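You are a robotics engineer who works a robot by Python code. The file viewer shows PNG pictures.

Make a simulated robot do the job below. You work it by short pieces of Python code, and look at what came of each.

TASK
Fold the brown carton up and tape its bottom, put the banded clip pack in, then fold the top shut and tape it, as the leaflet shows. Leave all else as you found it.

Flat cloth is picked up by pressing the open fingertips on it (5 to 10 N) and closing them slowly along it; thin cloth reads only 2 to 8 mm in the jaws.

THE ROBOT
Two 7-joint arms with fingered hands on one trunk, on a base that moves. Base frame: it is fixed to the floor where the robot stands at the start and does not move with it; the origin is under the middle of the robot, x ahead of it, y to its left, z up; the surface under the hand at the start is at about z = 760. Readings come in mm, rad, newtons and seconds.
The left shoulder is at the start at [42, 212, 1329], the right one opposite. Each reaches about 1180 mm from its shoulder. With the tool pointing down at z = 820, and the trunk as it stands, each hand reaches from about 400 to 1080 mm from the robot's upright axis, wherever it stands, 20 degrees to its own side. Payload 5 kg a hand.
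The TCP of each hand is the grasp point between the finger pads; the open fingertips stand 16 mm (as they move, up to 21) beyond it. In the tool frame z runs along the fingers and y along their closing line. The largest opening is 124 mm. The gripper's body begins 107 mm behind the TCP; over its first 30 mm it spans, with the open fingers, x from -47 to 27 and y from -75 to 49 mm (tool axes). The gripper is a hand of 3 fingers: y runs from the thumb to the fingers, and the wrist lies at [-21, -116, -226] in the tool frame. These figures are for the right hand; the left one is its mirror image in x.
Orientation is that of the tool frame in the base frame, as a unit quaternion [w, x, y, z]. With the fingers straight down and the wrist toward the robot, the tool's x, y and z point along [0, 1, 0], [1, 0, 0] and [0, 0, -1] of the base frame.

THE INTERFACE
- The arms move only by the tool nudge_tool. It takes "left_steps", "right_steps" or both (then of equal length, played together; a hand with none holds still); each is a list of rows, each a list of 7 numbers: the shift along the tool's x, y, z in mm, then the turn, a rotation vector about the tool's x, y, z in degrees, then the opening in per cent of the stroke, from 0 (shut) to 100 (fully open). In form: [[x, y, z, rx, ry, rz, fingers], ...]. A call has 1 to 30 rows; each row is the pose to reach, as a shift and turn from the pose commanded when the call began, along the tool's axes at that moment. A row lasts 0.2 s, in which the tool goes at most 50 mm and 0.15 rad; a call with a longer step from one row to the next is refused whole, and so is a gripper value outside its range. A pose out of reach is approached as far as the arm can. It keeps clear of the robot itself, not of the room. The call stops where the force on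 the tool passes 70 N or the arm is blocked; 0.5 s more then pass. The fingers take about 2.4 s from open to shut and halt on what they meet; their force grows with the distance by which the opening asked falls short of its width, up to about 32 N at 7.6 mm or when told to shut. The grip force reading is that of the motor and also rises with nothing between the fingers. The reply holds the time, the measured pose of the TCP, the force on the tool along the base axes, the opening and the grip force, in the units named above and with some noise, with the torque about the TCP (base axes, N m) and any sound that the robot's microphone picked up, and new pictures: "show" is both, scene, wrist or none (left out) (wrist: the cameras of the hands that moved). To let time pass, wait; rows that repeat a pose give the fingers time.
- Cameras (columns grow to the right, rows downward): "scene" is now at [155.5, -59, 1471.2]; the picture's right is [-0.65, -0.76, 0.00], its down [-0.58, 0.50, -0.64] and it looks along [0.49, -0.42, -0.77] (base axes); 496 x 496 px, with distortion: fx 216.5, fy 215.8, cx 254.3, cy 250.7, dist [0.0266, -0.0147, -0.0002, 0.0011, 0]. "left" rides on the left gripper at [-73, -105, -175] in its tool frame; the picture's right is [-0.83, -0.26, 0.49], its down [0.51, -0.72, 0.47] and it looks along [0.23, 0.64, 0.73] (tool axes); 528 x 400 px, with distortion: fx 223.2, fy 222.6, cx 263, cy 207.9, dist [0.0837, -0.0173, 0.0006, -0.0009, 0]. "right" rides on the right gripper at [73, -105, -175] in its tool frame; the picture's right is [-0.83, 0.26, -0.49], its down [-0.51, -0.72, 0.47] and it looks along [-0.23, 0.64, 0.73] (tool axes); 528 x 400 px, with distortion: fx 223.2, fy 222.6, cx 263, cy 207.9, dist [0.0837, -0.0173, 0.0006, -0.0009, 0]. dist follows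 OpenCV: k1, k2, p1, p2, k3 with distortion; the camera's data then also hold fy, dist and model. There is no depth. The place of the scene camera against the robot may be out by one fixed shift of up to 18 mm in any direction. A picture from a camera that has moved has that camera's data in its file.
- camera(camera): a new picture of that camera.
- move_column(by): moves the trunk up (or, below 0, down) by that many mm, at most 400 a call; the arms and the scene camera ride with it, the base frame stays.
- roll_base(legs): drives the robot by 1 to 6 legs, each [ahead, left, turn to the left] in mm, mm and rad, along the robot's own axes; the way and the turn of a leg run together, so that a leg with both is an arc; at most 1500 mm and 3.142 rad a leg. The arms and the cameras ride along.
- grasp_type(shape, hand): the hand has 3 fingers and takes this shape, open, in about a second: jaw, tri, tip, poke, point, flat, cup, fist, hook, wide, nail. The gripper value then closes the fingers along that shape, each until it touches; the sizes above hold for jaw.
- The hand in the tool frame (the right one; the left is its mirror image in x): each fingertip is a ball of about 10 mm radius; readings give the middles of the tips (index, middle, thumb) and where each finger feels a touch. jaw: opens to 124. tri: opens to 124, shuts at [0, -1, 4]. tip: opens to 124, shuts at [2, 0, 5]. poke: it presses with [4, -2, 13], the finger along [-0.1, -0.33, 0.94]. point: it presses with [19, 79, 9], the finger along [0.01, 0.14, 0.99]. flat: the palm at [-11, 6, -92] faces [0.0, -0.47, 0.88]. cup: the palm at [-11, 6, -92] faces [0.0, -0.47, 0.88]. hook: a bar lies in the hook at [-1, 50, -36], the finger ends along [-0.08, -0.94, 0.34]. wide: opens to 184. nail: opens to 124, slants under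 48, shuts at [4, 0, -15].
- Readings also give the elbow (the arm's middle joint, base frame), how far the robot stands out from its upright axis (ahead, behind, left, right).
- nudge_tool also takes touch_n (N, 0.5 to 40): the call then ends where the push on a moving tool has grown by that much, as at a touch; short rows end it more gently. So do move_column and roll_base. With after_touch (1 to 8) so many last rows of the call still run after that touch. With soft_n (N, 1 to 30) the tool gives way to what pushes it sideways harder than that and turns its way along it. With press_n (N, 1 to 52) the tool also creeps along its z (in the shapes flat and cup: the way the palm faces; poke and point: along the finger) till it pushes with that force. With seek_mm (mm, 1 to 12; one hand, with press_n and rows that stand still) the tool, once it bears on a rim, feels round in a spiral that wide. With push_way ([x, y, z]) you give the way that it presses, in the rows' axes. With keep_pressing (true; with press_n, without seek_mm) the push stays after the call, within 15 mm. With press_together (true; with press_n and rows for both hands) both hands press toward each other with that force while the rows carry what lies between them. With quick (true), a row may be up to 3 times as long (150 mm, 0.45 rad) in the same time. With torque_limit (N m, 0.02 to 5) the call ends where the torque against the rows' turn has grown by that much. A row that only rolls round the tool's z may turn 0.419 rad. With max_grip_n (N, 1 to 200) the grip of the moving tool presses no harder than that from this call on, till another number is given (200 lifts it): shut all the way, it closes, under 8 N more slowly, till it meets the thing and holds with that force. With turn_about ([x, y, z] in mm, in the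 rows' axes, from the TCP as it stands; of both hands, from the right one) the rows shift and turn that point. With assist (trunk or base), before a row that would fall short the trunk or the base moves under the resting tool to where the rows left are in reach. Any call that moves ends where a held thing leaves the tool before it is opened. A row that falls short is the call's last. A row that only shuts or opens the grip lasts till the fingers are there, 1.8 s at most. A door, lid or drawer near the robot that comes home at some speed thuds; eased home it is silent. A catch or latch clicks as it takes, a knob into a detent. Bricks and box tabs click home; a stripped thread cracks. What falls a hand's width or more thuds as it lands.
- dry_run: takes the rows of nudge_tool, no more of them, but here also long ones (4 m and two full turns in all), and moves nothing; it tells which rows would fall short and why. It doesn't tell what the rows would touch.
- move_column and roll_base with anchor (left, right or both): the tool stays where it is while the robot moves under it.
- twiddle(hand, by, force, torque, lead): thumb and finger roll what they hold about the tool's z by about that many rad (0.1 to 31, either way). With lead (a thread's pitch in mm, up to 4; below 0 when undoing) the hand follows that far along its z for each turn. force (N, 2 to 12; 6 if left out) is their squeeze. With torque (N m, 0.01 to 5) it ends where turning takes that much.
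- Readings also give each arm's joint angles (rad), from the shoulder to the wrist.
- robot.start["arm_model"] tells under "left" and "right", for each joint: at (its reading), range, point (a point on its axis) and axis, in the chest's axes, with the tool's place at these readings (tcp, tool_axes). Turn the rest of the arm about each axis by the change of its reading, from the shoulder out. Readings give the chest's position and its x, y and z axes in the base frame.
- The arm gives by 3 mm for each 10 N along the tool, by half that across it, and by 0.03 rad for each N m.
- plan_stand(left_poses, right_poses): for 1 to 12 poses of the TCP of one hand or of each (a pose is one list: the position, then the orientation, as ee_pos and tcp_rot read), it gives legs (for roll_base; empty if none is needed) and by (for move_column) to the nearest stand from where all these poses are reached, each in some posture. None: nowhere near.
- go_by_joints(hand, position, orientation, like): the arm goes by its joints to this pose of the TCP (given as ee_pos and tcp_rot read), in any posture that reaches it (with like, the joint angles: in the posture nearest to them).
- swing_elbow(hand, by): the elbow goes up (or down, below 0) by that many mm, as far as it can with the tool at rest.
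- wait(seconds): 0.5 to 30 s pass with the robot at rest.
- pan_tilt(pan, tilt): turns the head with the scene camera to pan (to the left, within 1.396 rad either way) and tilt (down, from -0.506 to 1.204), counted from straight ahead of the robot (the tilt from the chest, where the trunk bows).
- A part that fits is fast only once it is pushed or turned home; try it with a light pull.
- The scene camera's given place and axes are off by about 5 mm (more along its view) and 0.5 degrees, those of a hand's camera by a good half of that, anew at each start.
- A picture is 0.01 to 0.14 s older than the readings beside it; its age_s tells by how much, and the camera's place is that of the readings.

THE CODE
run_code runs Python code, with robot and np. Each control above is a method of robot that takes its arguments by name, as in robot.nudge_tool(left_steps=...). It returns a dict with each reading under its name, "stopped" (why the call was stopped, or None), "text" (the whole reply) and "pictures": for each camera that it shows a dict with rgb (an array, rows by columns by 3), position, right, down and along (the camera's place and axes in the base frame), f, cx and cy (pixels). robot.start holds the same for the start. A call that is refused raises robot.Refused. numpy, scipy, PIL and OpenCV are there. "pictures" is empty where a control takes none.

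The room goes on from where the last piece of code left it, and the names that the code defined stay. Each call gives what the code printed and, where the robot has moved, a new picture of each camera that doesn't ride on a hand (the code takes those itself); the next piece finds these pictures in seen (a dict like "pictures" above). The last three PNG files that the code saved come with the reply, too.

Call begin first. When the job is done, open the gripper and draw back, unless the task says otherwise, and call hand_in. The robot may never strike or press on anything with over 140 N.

Request:
begin()

```text
The code runs in /workdir/runs/start0.
time: 0.0
left_ee_pos: [769.0, -140.1, 901.9]
left_tcp_rot: [-0.001, 0.707, 0.707, 0.0]
left_contact_force: [-1.4, -0.1, -1.2]
left_wrist_torque: [0.04, 0.0, -0.01]
left_width: 123.6
left_grip_force: 0.1
left_shape: jaw
left_fingertips: [[-8.9, 71.1, 3.9], [16.1, 71.1, 4.7], [-0.3, -71.6, 1.3]]
left_joint angles: [1.222, 0.166, -1.117, 1.499, 0.321, -1.48, 1.068]
left_elbow: [428.6, 257.6, 1054.7]
right_ee_pos: [441.0, -534.8, 923.5]
right_tcp_rot: [0.0, 0.707, 0.707, 0.0]
right_contact_force: [-0.3, -0.1, 0.4]
right_wrist_torque: [0.01, 0.01, -0.02]
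right_width: 123.7
right_grip_force: 0.1
right_shape: jaw
right_fingertips: [[9.7, 70.6, 4.3], [-16.2, 72.2, 5.4], [-0.2, -71.7, 1.7]]
right_joint angles: [0.339, 1.96, -0.838, 2.203, 0.262, -0.325, 1.581]
right_elbow: [62.6, -661.9, 1486.7]
trunk travel left (down, up): [-514.0, 49.0]
robot x, y, heading: [-1.1, -2.1, 0.002]
stands out: [863.0, 260.0, 345.0, 749.0]
chest position: [20.7, -0.6, 1335.2]
chest axes: [[0.9551, 0.0, -0.2964], [0.0, 1.0, 0.0], [0.2964, 0.0, 0.9551]]
head pan, tilt: [-0.709, 0.876]
at 0 s; pictures: scene
```

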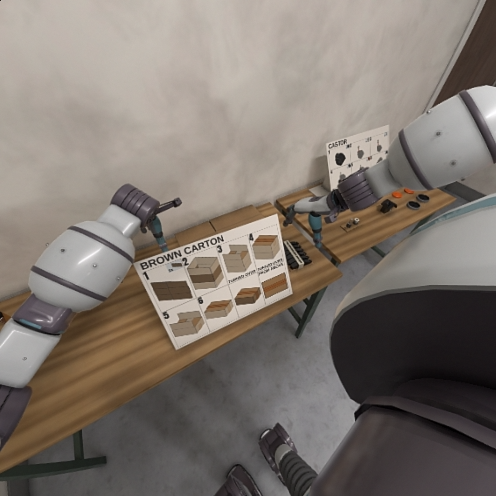

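```python
import numpy as np, cv2
from PIL import Image
print(robot.start.keys())
print(robot.start['arm_model'])
def save(p,name,scale=2,crop=None):
    im=p['rgb'] if isinstance(p,dict) else p
    im=Image.fromarray(im)
    if crop: im=im.crop(crop)
    im=im.resize((int(im.width*scale),int(im.height*scale)),Image.LANCZOS)
    im.save(name)
r=robot.camera(camera='left'); print(r.keys()); pl=r['pictures']['left']
print({k:v for k,v in pl.items() if k!='rgb'})
pr=robot.camera(camera='right')['pictures']['right']
ps=robot.camera(camera='scene')['pictures']['scene']
save(pl,'l.png');save(pr,'r.png');save(ps,'s.png',5,(120,180,340,370))
```

```text
dict_keys(['stopped', 'text', 'time', 'left_ee_pos', 'left_tcp_rot', 'left_contact_force', 'left_wrist_torque', 'left_width', 'left_grip_force', 'left_shape', 'left_fingertips', 'left_joint angles', 'left_elbow', 'right_ee_pos', 'right_tcp_rot', 'right_contact_force', 'right_wrist_torque', 'right_width', 'right_grip_force', 'right_shape', 'right_fingertips', 'right_joint angles', 'right_elbow', 'trunk travel left (down, up)', 'robot x, y, heading', 'stands out', 'chest position', 'chest axes', 'head pan, tilt', 'pictures', 'arm_model'])
{'left': {'at': [1.22243, 0.16528, -1.11719, 1.49889, 0.32097, -1.47969, 1.06779], 'range': [[-1.15192, 2.96706], [-0.40143, 2.56563], [-2.56563, 2.56563], [0.03491, 2.51327], [-2.86234, 2.86234], [-2.00713, 2.00713], [-3.00197, 3.00197]], 'point': [[20.0, 127.9, 0.0], [20.0, 211.7, 0.0], [153.1, 235.3, -48.3], [473.9, 258.6, -148.1], [556.4, 143.5, -113.5], [662.9, -118.5, -12.5], [707.5, -118.5, -44.7]], 'axis': [[0.0, -1.0, 0.0], [0.3413, 0.0, 0.94], [-0.9271, -0.1646, 0.3366], [-0.239, -0.4323, -0.8695], [-0.3544, 0.8725, -0.3364], [-0.512, -0.482, -0.711], [-0.8115, 0.0, 0.5844]], 'slides':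 [False, False, False, False, False, False, False], 'tcp': [840.3, -139.8, -193.6], 'tool_axes': [[0.0, 1.0, 0.0], [0.9551, 0.0, 0.2964], [0.2964, 0.0, -0.9551]]}, 'right': {'at': [0.33824, 1.96088, -0.83758, 2.20295, 0.26162, -0.32446, 1.58109], 'range': [[-1.15192, 2.96706], [-0.40143, 2.56563], [-2.56563, 2.56563], [0.03491, 2.51327], [-2.86234, 2.86234], [-2.00713, 2.00713], [-3.00197, 3.00197]], 'point': [[20.0, -128.0, 0.0], [20.0, -211.7, 0.0], [1.9, -344.5, 51.5], [-9.5, -664.3, 156.3], [113.6, -652.1, 79.1], [344.2, -556.5, -87.8], [388.8, -556.5, -119.9]], 'axis': [[0.0, -1.0, 0.0], [-0.9433, 0.0, -0.3318], [-0.1262, -0.9249, 0.3587], [0.4955, 0.2545, 0.8305], [0.7679, 0.3186, -0.5558], [0.5836, 0.0097, 0.812], [0.812, -0.0003, -0.5836]], 'slides': [False, False, False, False, False, False, False], 'tcp': [521.8, -535.2, -268.7], 'tool_axes': [[0.0006, 1.0, 0.0004], [0.9548, -0.0007, 0.2973], [0.2973, 0.0002, -0.9548]]}}
dict_keys(['stopped', 'text', 'taken', 'pictures'])
{'position': array([ 661.9, -214.1, 1076.2]), 'right': array([-0.2616, -0.8297, -0.493 ]), 'down': array([-0.7209,  0.5077, -0.4719]), 'along': array([ 0.6419,  0.2319, -0.7309]), 'f': 223.2, 'cx': 263.0, 'cy': 207.9, 'fy': 222.6, 'dist': array([ 0.0837, -0.0173,  0.0006, -0.0009,  0.    ]), 'model': 'radial', 'age_s': 0.051}
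at 0 s; pictures: l.png, r.png, s.png
```

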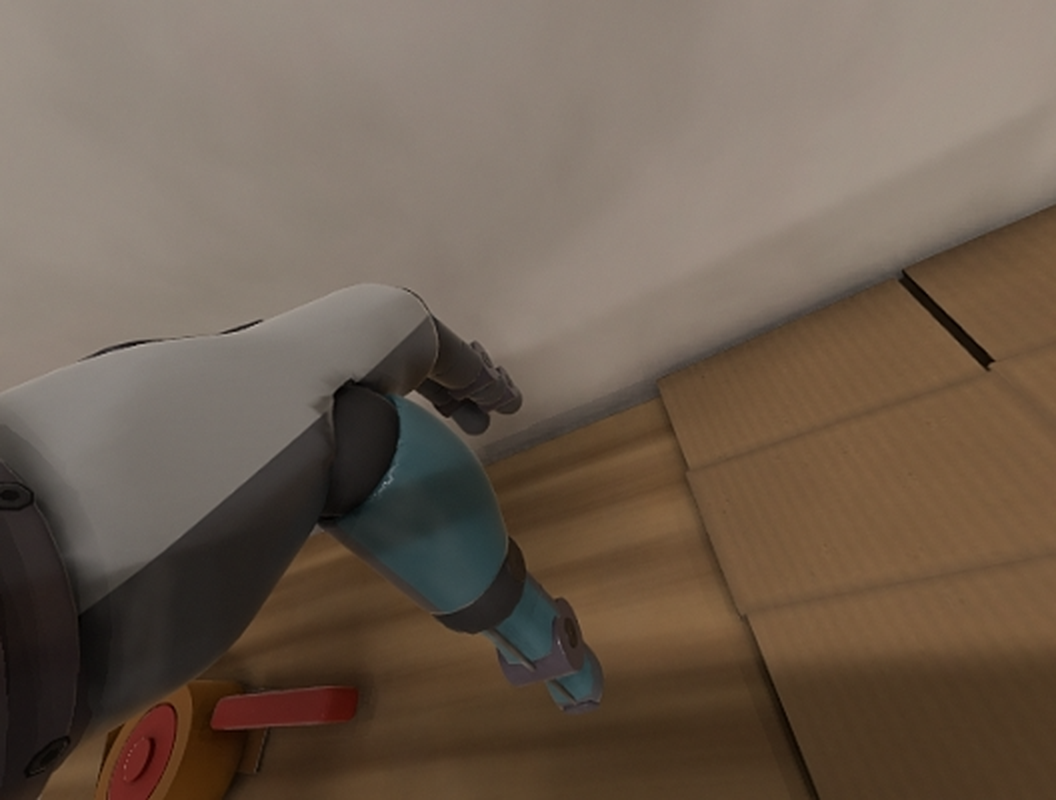

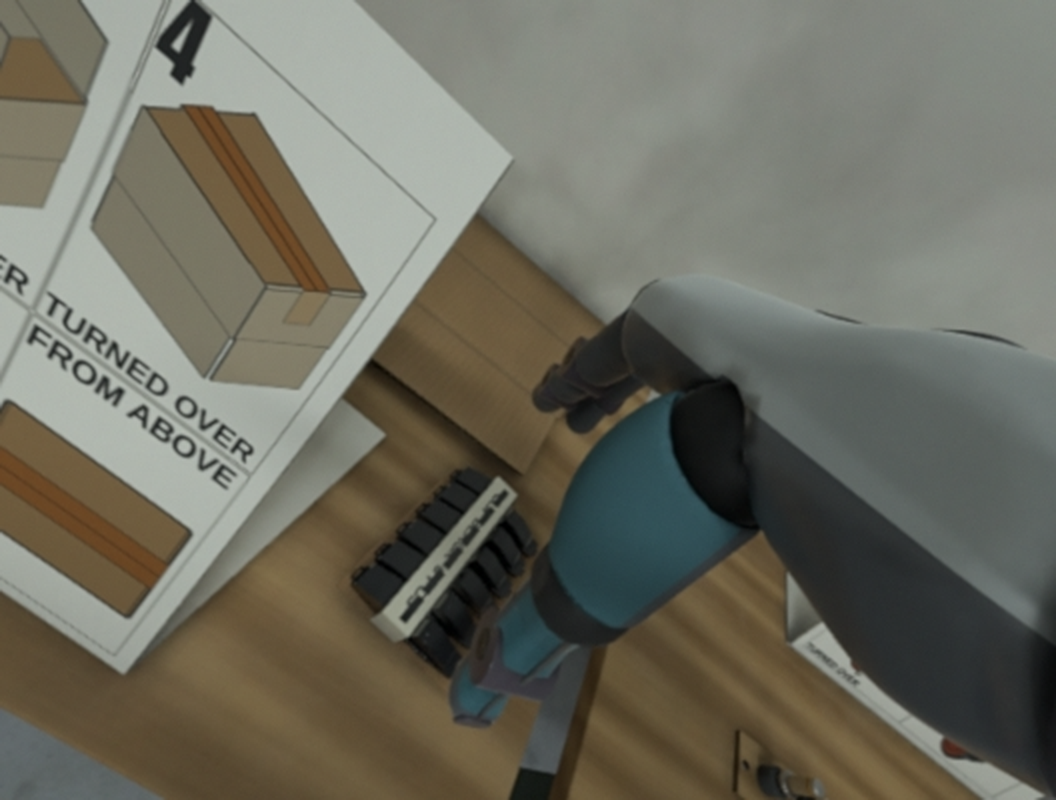

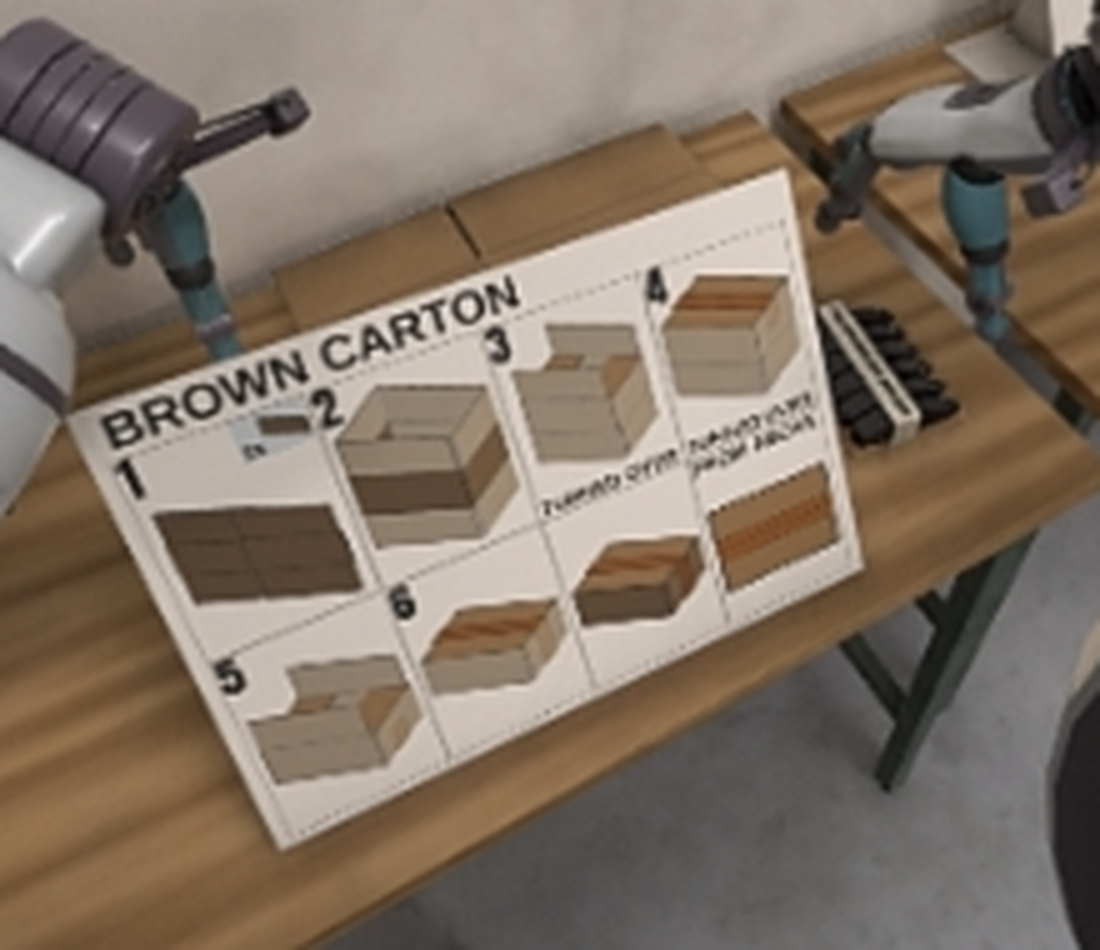

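```python
from scipy.spatial.transform import Rotation as Rot
np.set_printoptions(precision=3,suppress=True,linewidth=160)
def q2R(q): return Rot.from_quat([q[1],q[2],q[3],q[0]]).as_matrix()
def R2q(R):
    x,y,z,w=Rot.from_matrix(R).as_quat(); return [float(w),float(x),float(y),float(z)]
def Kof(p): return np.array([[p['f'],0,p['cx']],[0,p.get('fy',p['f']),p['cy']],[0,0,1.]])
def Rc(p): return np.array([p['right'],p['down'],p['along']],float)
def ray(p,u,v):
    n=cv2.undistortPoints(np.array([[[u,v]]],float),Kof(p),np.array(p['dist'],float))[0,0]
    d=Rc(p).T@np.array([n[0],n[1],1.]); return np.array(p['position'],float),d/np.linalg.norm(d)
def bp(p,u,v,z=760):
    o,d=ray(p,u,v); return o+d*(z-o[2])/d[2]
def proj(p,P):
    P=np.atleast_2d(np.array(P,float)); X=(P-np.array(p['position']))@Rc(p).T
    uv,_=cv2.projectPoints(X.reshape(-1,1,3),np.zeros(3),np.zeros(3),Kof(p),np.array(p['dist'],float)); return uv.reshape(-1,2)
def tri(*obs):
    A=np.zeros((3,3));b=np.zeros(3);rs=[]
    for p,u,v in obs:
        o,d=ray(p,u,v);M=np.eye(3)-np.outer(d,d);A+=M;b+=M@o;rs.append((o,M))
    X=np.linalg.solve(A,b); return X,[round(float(np.linalg.norm(M@(X-o))),1) for o,M in rs]
def ortho(p,x0,x1,y0,y1,z=760,res=1.0,name=None,grid=50):
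    # top view: up=+x, left=+y
    xs=np.arange(x1,x0,-res);ys=np.arange(y1,y0,-res)
    X,Y=np.meshgrid(xs,ys,indexing='ij');P=np.stack([X.ravel(),Y.ravel(),np.full(X.size,z)],1)
    C=(P-np.array(p['position']))@Rc(p).T
    uv=proj(p,P); bad=(C[:,2]<1)|(np.hypot(C[:,0],C[:,1])>1.75*C[:,2]); uv[bad]=-1
    uv=uv.reshape(X.shape+(2,)).astype(np.float32)
    im=cv2.remap(p['rgb'],uv[...,0],uv[...,1],cv2.INTER_CUBIC).copy()
    if grid:
        ov=im.copy()
        for x in np.arange(np.ceil(x0/grid)*grid,x1,grid):
            r=int((x1-x)/res);cv2.line(ov,(0,r),(im.shape[1],r),(0,255,255),1);cv2.putText(im,str(int(x)),(2,r-2),0,0.4,(255,255,0),1);cv2.putText(ov,str(int(x)),(2,r-2),0,0.4,(255,255,0),1)
        for y in np.arange(np.ceil(y0/grid)*grid,y1,grid):
            c=int((y1-y)/res);cv2.line(ov,(c,0),(c,im.shape[0]),(0,255,255),1);cv2.putText(im,str(int(y)),(c+2,12),0,0.4,(255,255,0),1);cv2.putText(ov,str(int(y)),(c+2,12),0,0.4,(255,255,0),1)
        im=cv2.addWeighted(im,0.75,ov,0.25,0)
    if name: Image.fromarray(im).save(name)
    return im
def cam(c): return robot.camera(camera=c)['pictures'][c]
r=robot.pan_tilt(pan=0.0,tilt=0.6); s1=r['pictures']['scene']; save(s1,'a.png')
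r=robot.pan_tilt(pan=0.7,tilt=0.6); s2=r['pictures']['scene']; save(s2,'b.png')
r=robot.pan_tilt(pan=-0.3,tilt=0.6); s3=r['pictures']['scene']; save(s3,'c.png')
print(r['text'])
```

```text
time: 4.6
left_ee_pos: [769.0, -140.1, 901.9]
left_tcp_rot: [-0.001, 0.707, 0.707, 0.0]
left_contact_force: [0.5, 0.2, 0.2]
left_wrist_torque: [-0.03, -0.01, 0.02]
left_width: 123.6
left_grip_force: 0.1
left_shape: jaw
left_fingertips: [[-8.9, 71.1, 3.9], [16.1, 71.1, 4.7], [-0.3, -71.6, 1.3]]
left_joint angles: [1.222, 0.166, -1.117, 1.499, 0.321, -1.48, 1.068]
left_elbow: [428.6, 257.6, 1054.7]
right_ee_pos: [441.0, -534.9, 923.5]
right_tcp_rot: [0.0, 0.707, 0.707, 0.0]
right_contact_force: [0.8, 0.4, 0.8]
right_wrist_torque: [-0.01, -0.02, -0.03]
right_width: 123.8
right_grip_force: 0.1
right_shape: jaw
right_fingertips: [[9.7, 70.6, 4.3], [-16.2, 72.2, 5.4], [-0.2, -71.7, 1.7]]
right_joint angles: [0.339, 1.96, -0.838, 2.203, 0.262, -0.325, 1.581]
right_elbow: [62.6, -661.9, 1486.7]
trunk travel left (down, up): [-514.0, 49.0]
robot x, y, heading: [-1.1, -2.1, 0.002]
stands out: [863.0, 260.0, 345.0, 749.0]
chest position: [20.7, -0.6, 1335.2]
chest axes: [[0.9551, 0.0, -0.2964], [0.0, 1.0, 0.0], [0.2964, 0.0, 0.9551]]
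head pan, tilt: [-0.3, 0.6]
at 5 s; pictures: scene, a.png, b.png, c.png
```

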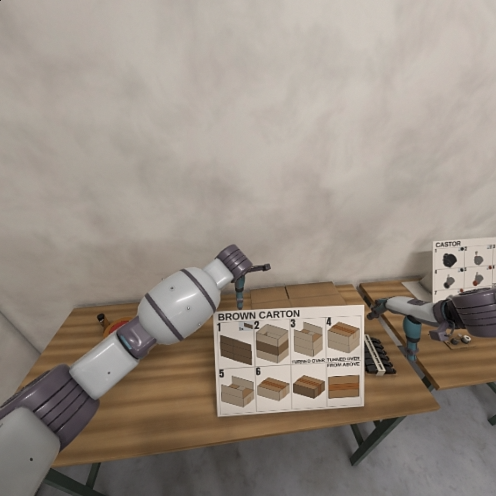

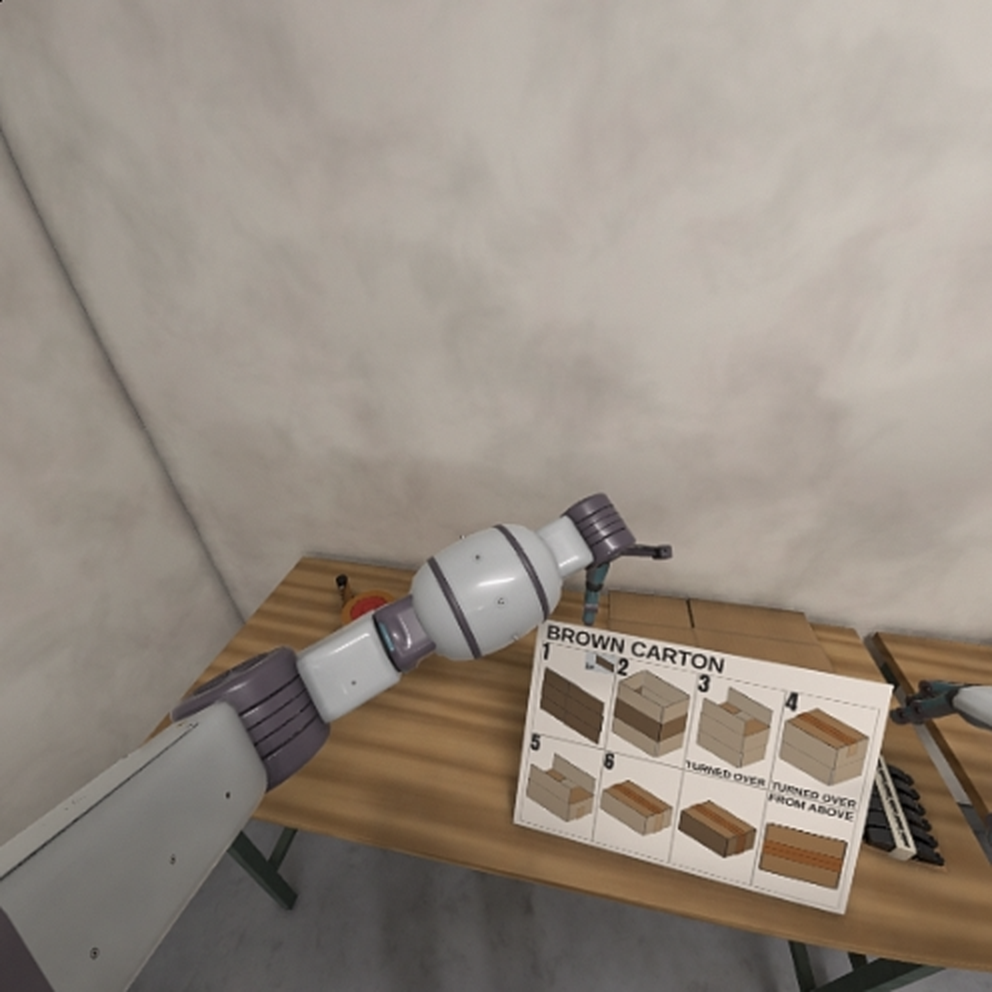

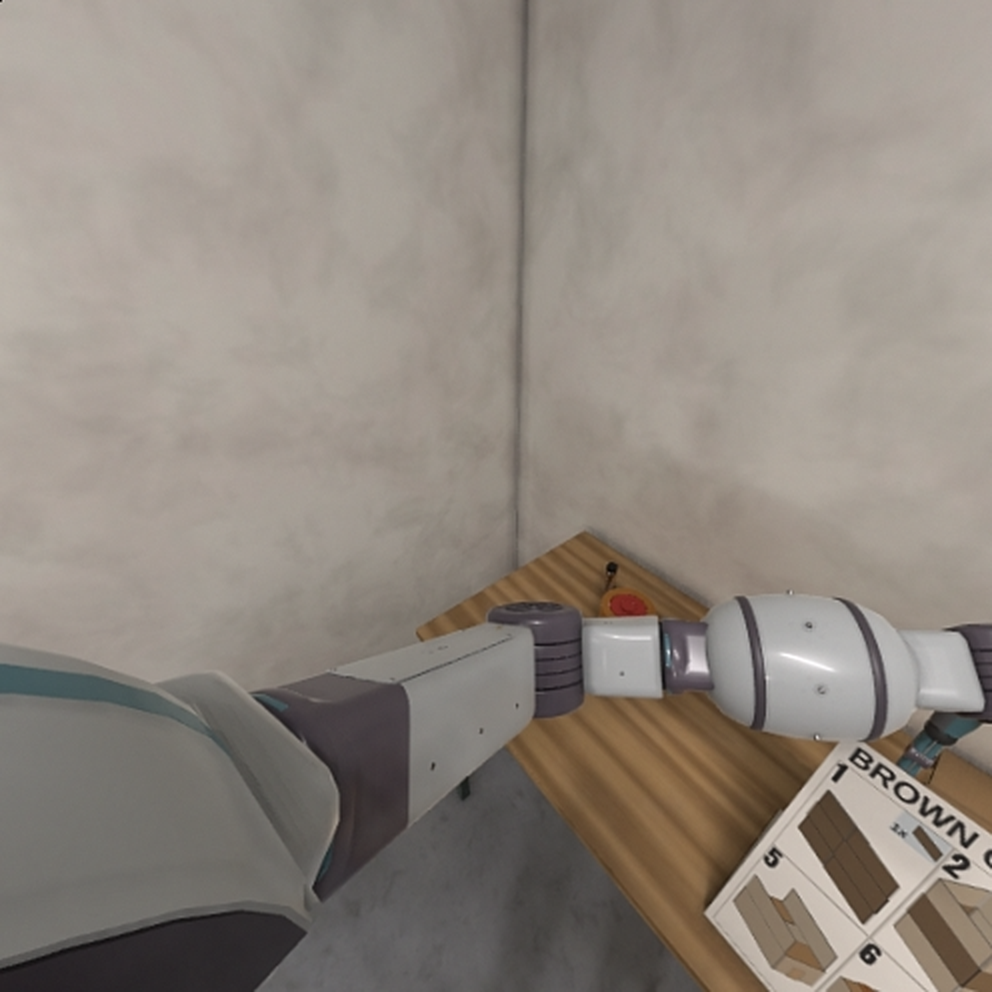

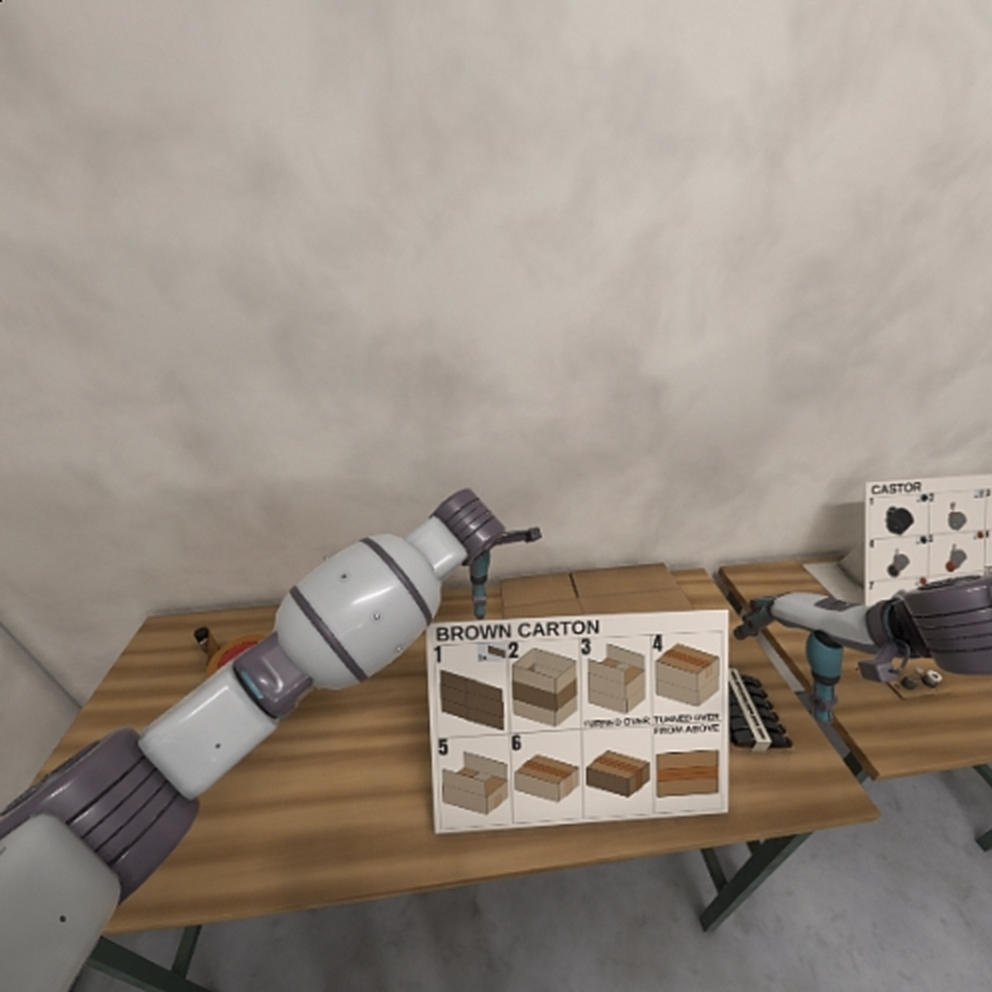

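```python
r=robot.pan_tilt(pan=-0.25,tilt=0.85); s4=r['pictures']['scene']
ortho(s4,100,1200,-900,800,760,1.6,'a.png',100)
ortho(pl,400,1100,-600,500,760,1.0,'b.png',100)
ortho(pr,100,900,-900,-100,760,1.0,'c.png',100)
print(s4['position'])
```

```text
[ 176.2  -22.8 1473.6]
at 6 s; pictures: scene, a.png, b.png, c.png
```

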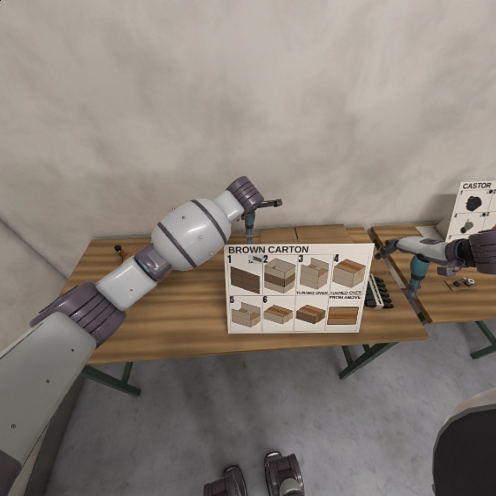

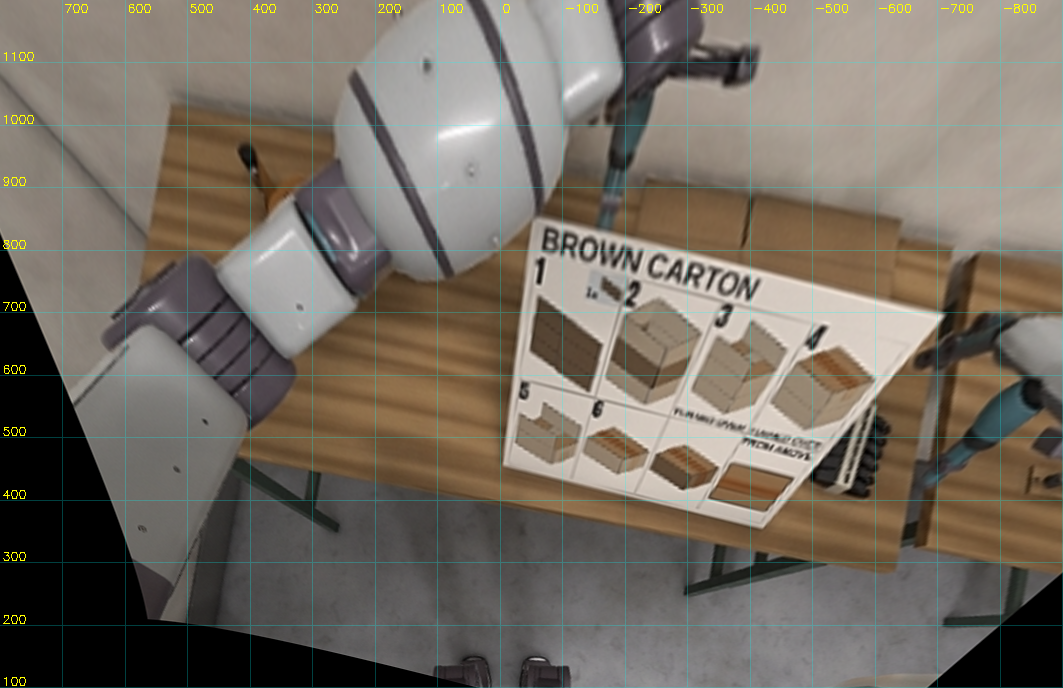

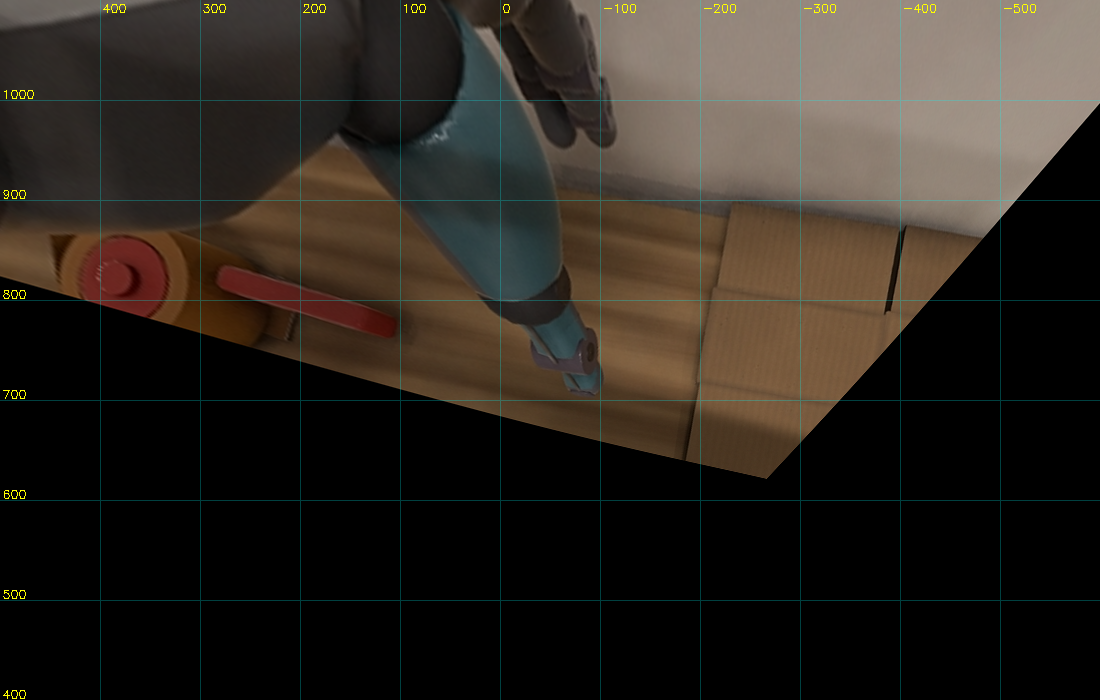

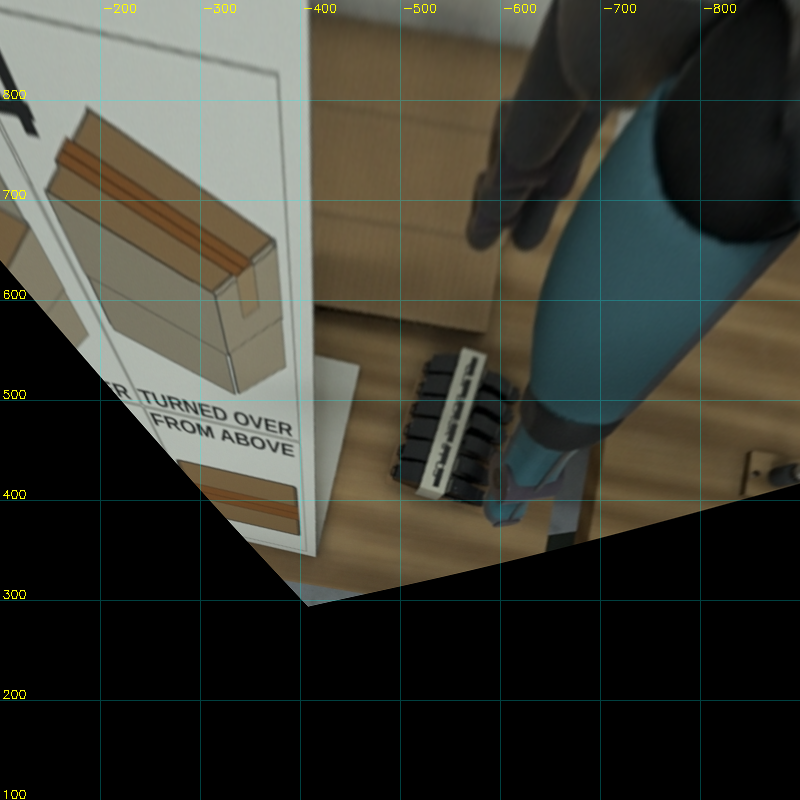

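```python
AM=robot.start['arm_model']
def fk(hand,q,chest_p,chest_R):
    m=AM[hand];T=np.eye(4);pts=[];axs=[]
    for i in range(7):
        p=np.array(m['point'][i]);a=np.array(m['axis'][i]);a=a/np.linalg.norm(a)
        pts.append(T[:3,:3]@p+T[:3,3]);axs.append(T[:3,:3]@a)
        Ri=Rot.from_rotvec(a*(q[i]-m['at'][i])).as_matrix();Ti=np.eye(4);Ti[:3,:3]=Ri;Ti[:3,3]=p-Ri@p
        T=T@Ti
    tcp=T[:3,:3]@np.array(m['tcp'])+T[:3,3];Rt=T[:3,:3]@np.array(m['tool_axes']).T
    C=np.array(chest_R).T;cp=np.array(chest_p)
    return np.array(pts)@C.T+cp,np.array(axs)@C.T,C@tcp+cp,C@Rt
st=robot.start
for h in ('left','right'):
    P,A,t,R_=fk(h,st[h+'_joint angles'],st['chest position'],st['chest axes']);print(P,t,R_)
print('TR',tri((pr,256,80),(s4,376,243)))
print('BR',tri((pr,62,336),(s4,359,333)),bp(pr,62,336),bp(s4,359,333))
print('BL',bp(s4,227,333), 'TL', bp(s4,224,244,1020))
print('foot',bp(pr,192,218))
print('table',bp(s4,92,240),bp(s4,430,338),bp(s4,368,226),bp(s4,100,363))
save(s4,'a.png',6,(210,220,400,345))
```

```text
[[  39.802  127.3   1329.272]
 [  39.802  211.1   1329.272]
 [ 152.559  234.802 1243.652]
 [ 429.283  258.347 1053.144]
 [ 518.406  143.298 1061.679]
 [ 650.242 -118.637 1126.471]
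 [ 683.272 -118.593 1082.48 ]] [ 765.899 -139.76   900.853] [[-0.001  1.    -0.001]
 [ 1.     0.001  0.   ]
 [ 0.    -0.001 -1.   ]]
[[  39.802 -128.6   1329.272]
 [  39.802 -212.3   1329.272]
 [  37.742 -345.148 1383.706]
 [  57.838 -665.042 1486.904]
 [ 152.57  -652.749 1376.729]
 [ 323.437 -556.956 1149.122]
 [ 356.531 -556.948 1105.252]] [ 439.512 -535.582  923.746] [[ 0.001  1.     0.001]
 [ 1.    -0.001  0.001]
 [ 0.001  0.001 -1.   ]]
TR (array([ 495.699, -452.58 , 1027.85 ]), [3.9, 3.9])
BR (array([ 346.705, -415.562,  769.353]), [2.8, 2.8]) [ 344.266 -415.113  760.   ] [ 351.714 -420.025  760.   ]
BL [456.905  -1.876 760.   ] TL [ 608.851  -43.447 1020.   ]
foot [ 532.491 -459.27   760.   ]
table [1029.284  521.88   760.   ] [ 282.684 -630.457  760.   ] [ 802.705 -749.915  760.   ] [463.355 380.727 760.   ]
at 6 s; pictures: a.png
```

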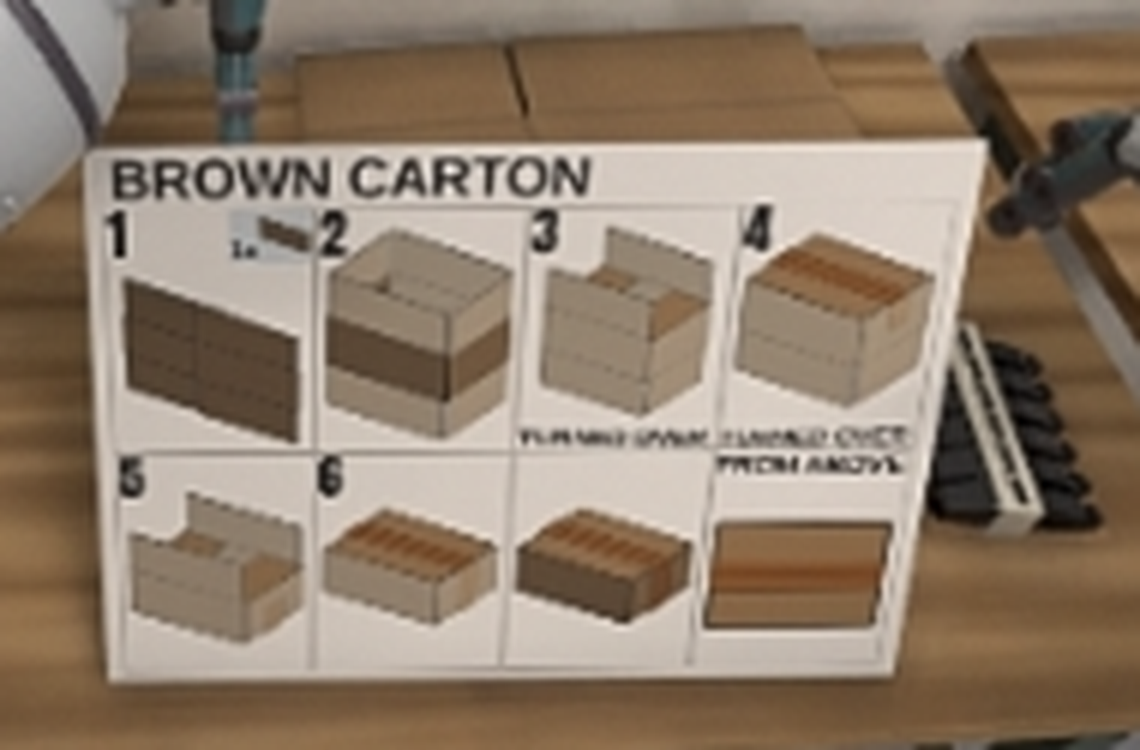

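```python
TH=-np.radians(10.1)
RW=Rot.from_euler('z',TH).as_matrix()   # bench frame -> base frame
def W(p):  # picture into bench frame
    q=dict(p)
    for k in('position','right','down','along'): q[k]=RW.T@np.array(p[k],float)
    return q
def cam(c): return W(robot.camera(camera=c)['pictures'][c])
S={'last':robot.start}
def pose(h,r=None):
    r=r or S['last']; return RW.T@np.array(r[h+'_ee_pos']),RW.T@q2R(r[h+'_tcp_rot'])
CMD={h:pose(h) for h in('left','right')}
GR={'left':100.,'right':100.}
def force(h,r=None): 
    r=r or S['last']; return RW.T@np.array(r[h+'_contact_force'])
def rep(r=None,hs=('left','right')):
    r=r or S['last']
    for h in hs:
        p,R=pose(h,r)
        print(h[0].upper(),'p',p.round(1),'y',R[:,1].round(2),'z',R[:,2].round(2),'F',force(h,r).round(1),'T',(RW.T@np.array(r[h+'_wrist_torque'])).round(2),'w',r[h+'_width'],'g',r[h+'_grip_force'],'q',np.round(r[h+'_joint angles'],2))
    known=('time','left_ee_pos','left_tcp_rot','left_contact_force','left_wrist_torque','left_width','left_grip_force','left_shape','left_fingertips','left_joint angles','left_elbow','right_ee_pos','right_tcp_rot','right_contact_force','right_wrist_torque','right_width','right_grip_force','right_shape','right_fingertips','right_joint angles','right_elbow','trunk travel','robot x, y','stands out','chest ','head pan')
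    ex=[l for l in r['text'].split('\n') if not l.startswith(known)]
    if ex or r['stopped']: print('  >>',r['stopped'],'|',' | '.join(ex))
def extra(r):
    known=('time','left_ee_pos','left_tcp_rot','left_contact_force','left_wrist_torque','left_width','left_grip_force','left_shape','left_fingertips','left_joint angles','left_elbow','right_ee_pos','right_tcp_rot','right_contact_force','right_wrist_torque','right_width','right_grip_force','right_shape','right_fingertips','right_joint angles','right_elbow','trunk travel','robot x, y','stands out','chest ','head pan')
    return [l for l in r['text'].split('\n') if not l.startswith(known)]
def sync(hs=('left','right')):
    for h in hs: CMD[h]=pose(h)
def upd(r,hs=('left','right')):
    S['last']=r; sync(hs); return r
def Rax(a,deg):
    a={'x':[1,0,0],'y':[0,1,0],'z':[0,0,1]}[a] if isinstance(a,str) else a
    a=np.array(a,float);return Rot.from_rotvec(a/np.linalg.norm(a)*np.radians(deg)).as_matrix()
RD=np.array([[0,1,0],[1,0,0],[0,0,-1.]]).T
def Ryz(y,z):
    z=np.array(z,float);z/=np.linalg.norm(z);y=np.array(y,float);y=y-z*(y@z);y/=np.linalg.norm(y);return np.stack([np.cross(y,z),y,z],1)
def interp(a,b,n):
    rv=Rot.from_matrix(a[1].T@b[1]).as_rotvec()
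    return [(a[0]+(b[0]-a[0])*t,a[1]@Rot.from_rotvec(rv*t).as_matrix()) for t in np.arange(1,n+1)/n]
def nsteps(a,b,step,rstep):
    return int(max(1,np.ceil(np.linalg.norm(b[0]-a[0])/step-1e-6),np.ceil(np.degrees(Rot.from_matrix(a[1].T@b[1]).magnitude())/rstep-1e-6)))
def torows(h,poses,g=None,base=None):
    p0,R0=base or CMD[h];out=[]
    for i,(p,R) in enumerate(poses):
        gi=GR[h] if g is None else (g[i] if hasattr(g,'__len__') else g)
        out.append([float(x) for x in np.r_[R0.T@(p-p0),np.degrees(Rot.from_matrix(R0.T@R).as_rotvec()),gi]])
    return out
def play(paths,g={},quiet=False,**kw):
    n=len(next(iter(paths.values())))
    for i in range(0,n,30):
        args={}
        for h,ps in paths.items():
            gi=g.get(h)
            if hasattr(gi,'__len__'): gi=gi[i:i+30]
            args[h+'_steps']=torows(h,ps[i:i+30],gi)
        r=robot.nudge_tool(**args,**kw);S['last']=r
        for h,ps in paths.items():
            GR[h]=args[h+'_steps'][-1][6]; CMD[h]=ps[i:i+30][-1]
            m=pose(h)
            if r['stopped'] or any(k in kw for k in('press_n','soft_n')): CMD[h]=m
            elif np.linalg.norm(m[0]-CMD[h][0])>12:
                print('!! far from aim',h,(m[0]-CMD[h][0]).round(1)); CMD[h]=m; r['stopped']='short'
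        if r['stopped']: break
    if not quiet: rep(r,list(paths))
    return r
def path(h,wps,step=30,rstep=6):
    a=CMD[h];out=[]
    for w in wps:
        b=(np.array(w[0],float) if w[0] is not None else a[0], w[1] if w[1] is not None else a[1]);out+=interp(a,b,nsteps(a,b,step,rstep));a=b
    return out
def go(h,p=None,R=None,g=None,step=30,rstep=6,**kw):
    return play({h:path(h,[(p,R)],step,rstep)},{h:g},**kw)
def rel(h,d,**kw): return go(h,CMD[h][0]+np.array(d,float),**kw)
def go2(L,Rr,gl=None,gr=None,step=30,rstep=6,**kw):
    T={}
    for h,w in(('left',L),('right',Rr)):
        T[h]=(np.array(w[0],float) if w[0] is not None else CMD[h][0], w[1] if w[1] is not None else CMD[h][1])
    n=max(nsteps(CMD[h],T[h],step,rstep) for h in T)
    return play({h:interp(CMD[h],T[h],n) for h in T},{'left':gl,'right':gr},**kw)
def grip(h,g,n=2,**kw): return play({h:[CMD[h]]*n},{h:g},**kw)
def dry(h,wps,**kw):
    r=robot.dry_run(**{h+'_steps':torows(h,[(np.array(p,float),R) for p,R in wps])});print(r['text']);return r
rep()
dry('left',[(CMD['left'][0]+[0,0,170],CMD['left'][1])])
r=rel('left',[0,0,170],step=20)
r=rel('right',[0,0,150],step=20)
print(r['text'])
```

```text
L p [781.7  -3.1 901.9] y [ 0.98  0.18 -0.  ] z [-0.  0. -1.] F [-1.4 -0.3 -1.2] T [ 0.04  0.01 -0.01] w 123.6 g 0.1 q [ 1.22  0.17 -1.12  1.5   0.32 -1.48  1.07]
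R p [ 528.  -449.2  923.5] y [0.98 0.18 0.  ] z [ 0.  0. -1.] F [-0.3 -0.2  0.4] T [ 0.01  0.01 -0.02] w 123.7 g 0.1 q [ 0.34  1.96 -0.84  2.2   0.26 -0.32  1.58]
every row is in reach
left fingertips at the last pose, as now bent (base frame): [[838.0, -149.0, 1067.0], [838.0, -124.0, 1066.0], [695.0, -140.0, 1069.0]]
L p [ 779.6   -1.7 1073.4] y [ 0.98  0.18 -0.  ] z [-0.  0. -1.] F [-0.7 -0.1  0.3] T [-0.01  0.05 -0.02] w 123.6 g 0.0 q [ 1.39  0.14 -1.01  1.6   0.45 -1.72  1.01]
  >> None | left joints allow a turn about the tool's z of: [2.967, -2.269]
R p [ 529.5 -450.2 1075.2] y [0.98 0.18 0.  ] z [ 0.  0. -1.] F [ 0.4 -0.1  0. ] T [ 0.02 -0.03  0.02] w 123.8 g 0.1 q [ 0.37  2.34 -0.77  2.29  0.47 -0.11  1.62]
  >> None | right joints allow a turn about the tool's z of: [2.793, -6.283]
time: 10.2
left_ee_pos: [767.3, -138.7, 1073.5]
left_tcp_rot: [-0.001, 0.707, 0.707, 0.0]
left_contact_force: [-0.6, 0.1, 0.9]
left_wrist_torque: [0.03, 0.01, 0.02]
left_width: 123.6
left_grip_force: 0.0
left_shape: jaw
left_fingertips: [[-8.9, 71.1, 3.9], [16.1, 71.1, 4.7], [-0.3, -71.6, 1.3]]
left_joint angles: [1.389, 0.141, -1.007, 1.599, 0.45, -1.717, 1.014]
left_elbow: [473.1, 250.3, 1123.1]
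right_ee_pos: [442.3, -536.1, 1075.2]
right_tcp_rot: [0.0, 0.707, 0.707, 0.0]
right_contact_force: [0.4, -0.2, 0.0]
right_wrist_torque: [0.02, -0.03, 0.02]
right_width: 123.8
right_grip_force: 0.1
right_shape: jaw
right_fingertips: [[9.7, 70.6, 4.3], [-16.2, 72.2, 5.4], [-0.2, -71.7, 1.7]]
right_joint angles: [0.37, 2.339, -0.773, 2.288, 0.473, -0.108, 1.621]
right_elbow: [48.0, -573.5, 1642.2]
right joints allow a turn about the tool's z of: [2.793, -6.283]
trunk travel left (down, up): [-514.0, 49.0]
robot x, y, heading: [-1.1, -2.1, 0.002]
stands out: [863.0, 260.0, 333.0, 664.0]
chest position: [21.0, -1.1, 1334.9]
chest axes: [[0.9548, 0.0001, -0.2973], [0.0, 1.0, 0.0004], [0.2973, -0.0004, 0.9548]]
head pan, tilt: [-0.25, 0.85]
at 10 s; pictures: scene
```

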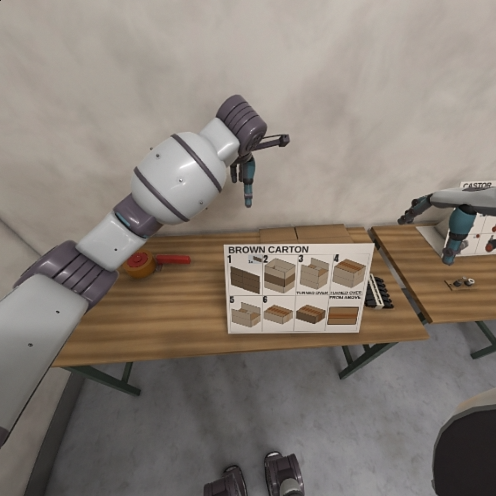

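```python
def extra(r):
    known=('time','left_','right_','trunk travel','robot x, y','stands out','chest ','head pan','left joints allow','right joints allow')
    return [l for l in r['text'].split('\n') if not l.startswith(known) or 'touch' in l]
def rep(r=None,hs=('left','right')):
    r=r or S['last']
    for h in hs:
        p,R=pose(h,r)
        print(h[0].upper(),'p',p.round(1),'y',R[:,1].round(2),'z',R[:,2].round(2),'F',force(h,r).round(1),'T',(RW.T@np.array(r[h+'_wrist_torque'])).round(2),'w',r[h+'_width'],'g',r[h+'_grip_force'],'q',np.round(r[h+'_joint angles'],2))
    ex=extra(r)
    if ex or r['stopped']: print('  >>',r['stopped'],'|',' | '.join(ex))
L1=cam('left');R1=cam('right');save(L1,'a.png');save(R1,'b.png')
r=go('left',[640,480,1050],RD)
L2=cam('left');save(L2,'c.png')
```

```text
L p [ 639.7  479.6 1051.4] y [1. 0. 0.] z [ 0.  0. -1.] F [-0.3 -0.2 -0.2] T [-0.02 -0.02 -0.01] w 123.6 g 0.0 q [ 1.07  1.08 -0.67  1.9   1.01 -1.24  0.46]
at 14 s; pictures: scene, a.png, b.png, c.png
```

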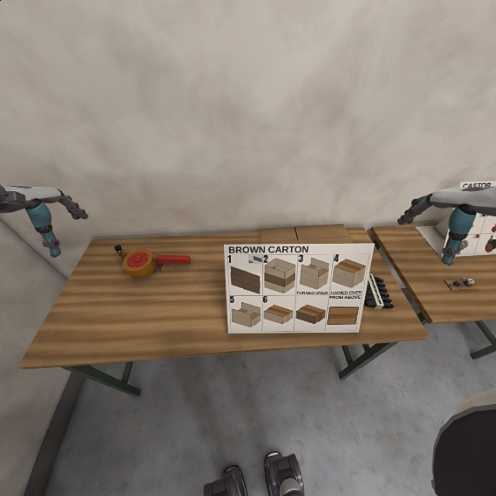

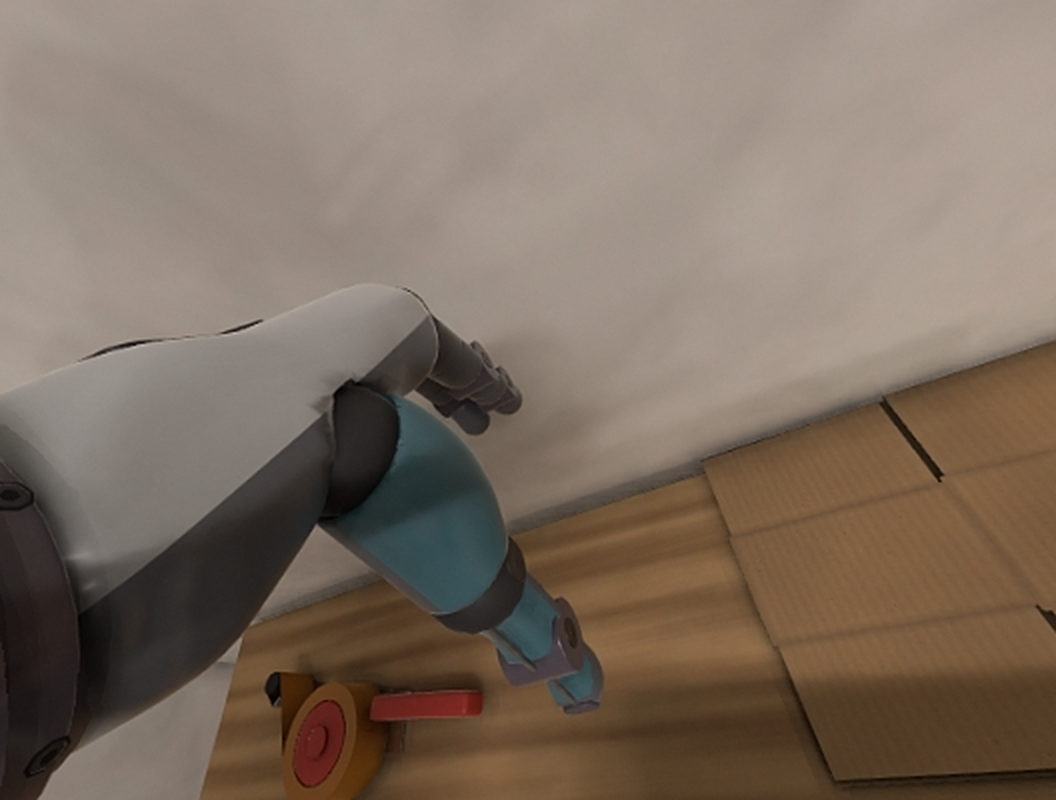

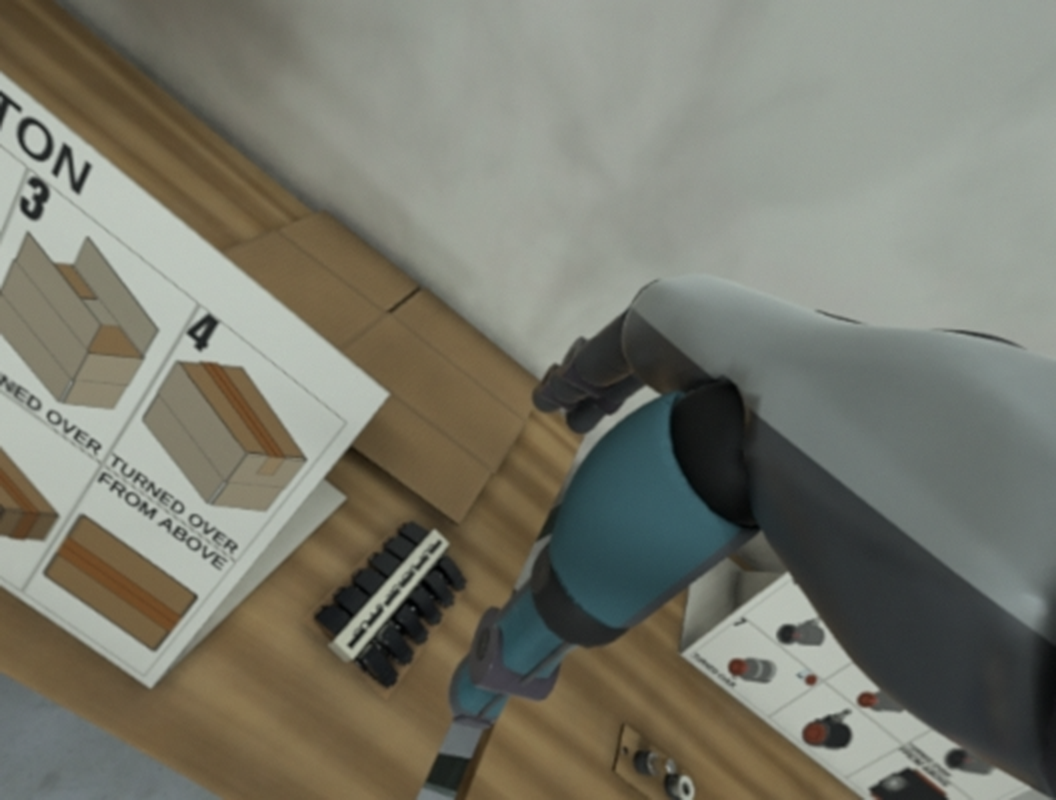

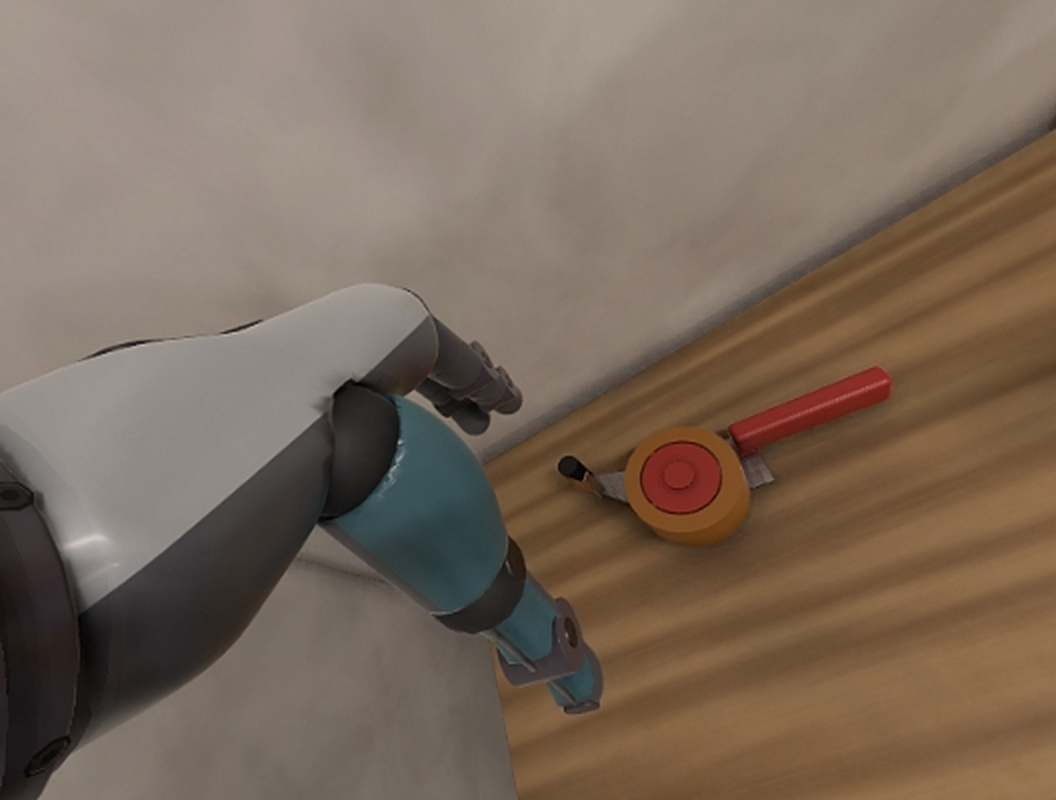

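```python
print(bp(W(s4),70,400,0),bp(W(s4),52,480,0))
r=go('left',[760,560,900],RD)
L3=cam('left');save(L3,'a.png',3,(200,40,528,400))
r=go('left',[580,560,830],RD)
L4=cam('left');save(L4,'b.png',4,(240,60,528,280))
ortho(L3,650,900,200,620,760,0.4,'c.png',50)
```

```text
[ 430.138 1027.106    0.   ] [100.509 971.517   0.   ]
L p [759.2 560.1 899.1] y [1. 0. 0.] z [ 0.  0. -1.] F [ 0.4 -0.   0.7] T [-0.01 -0.01  0.01] w 123.7 g 0.0 q [ 1.1   0.84 -0.76  1.35  0.98 -0.99  0.14]
L p [576.7 557.1 831.1] y [ 1. -0.  0.] z [ 0.  0. -1.] F [-1.  -0.6  0.9] T [0.02 0.   0.01] w 123.7 g 0.1 q [ 0.71  1.17 -0.71  1.76  0.93 -0.77  0.37]
at 18 s; pictures: scene, a.png, b.png, c.png
```

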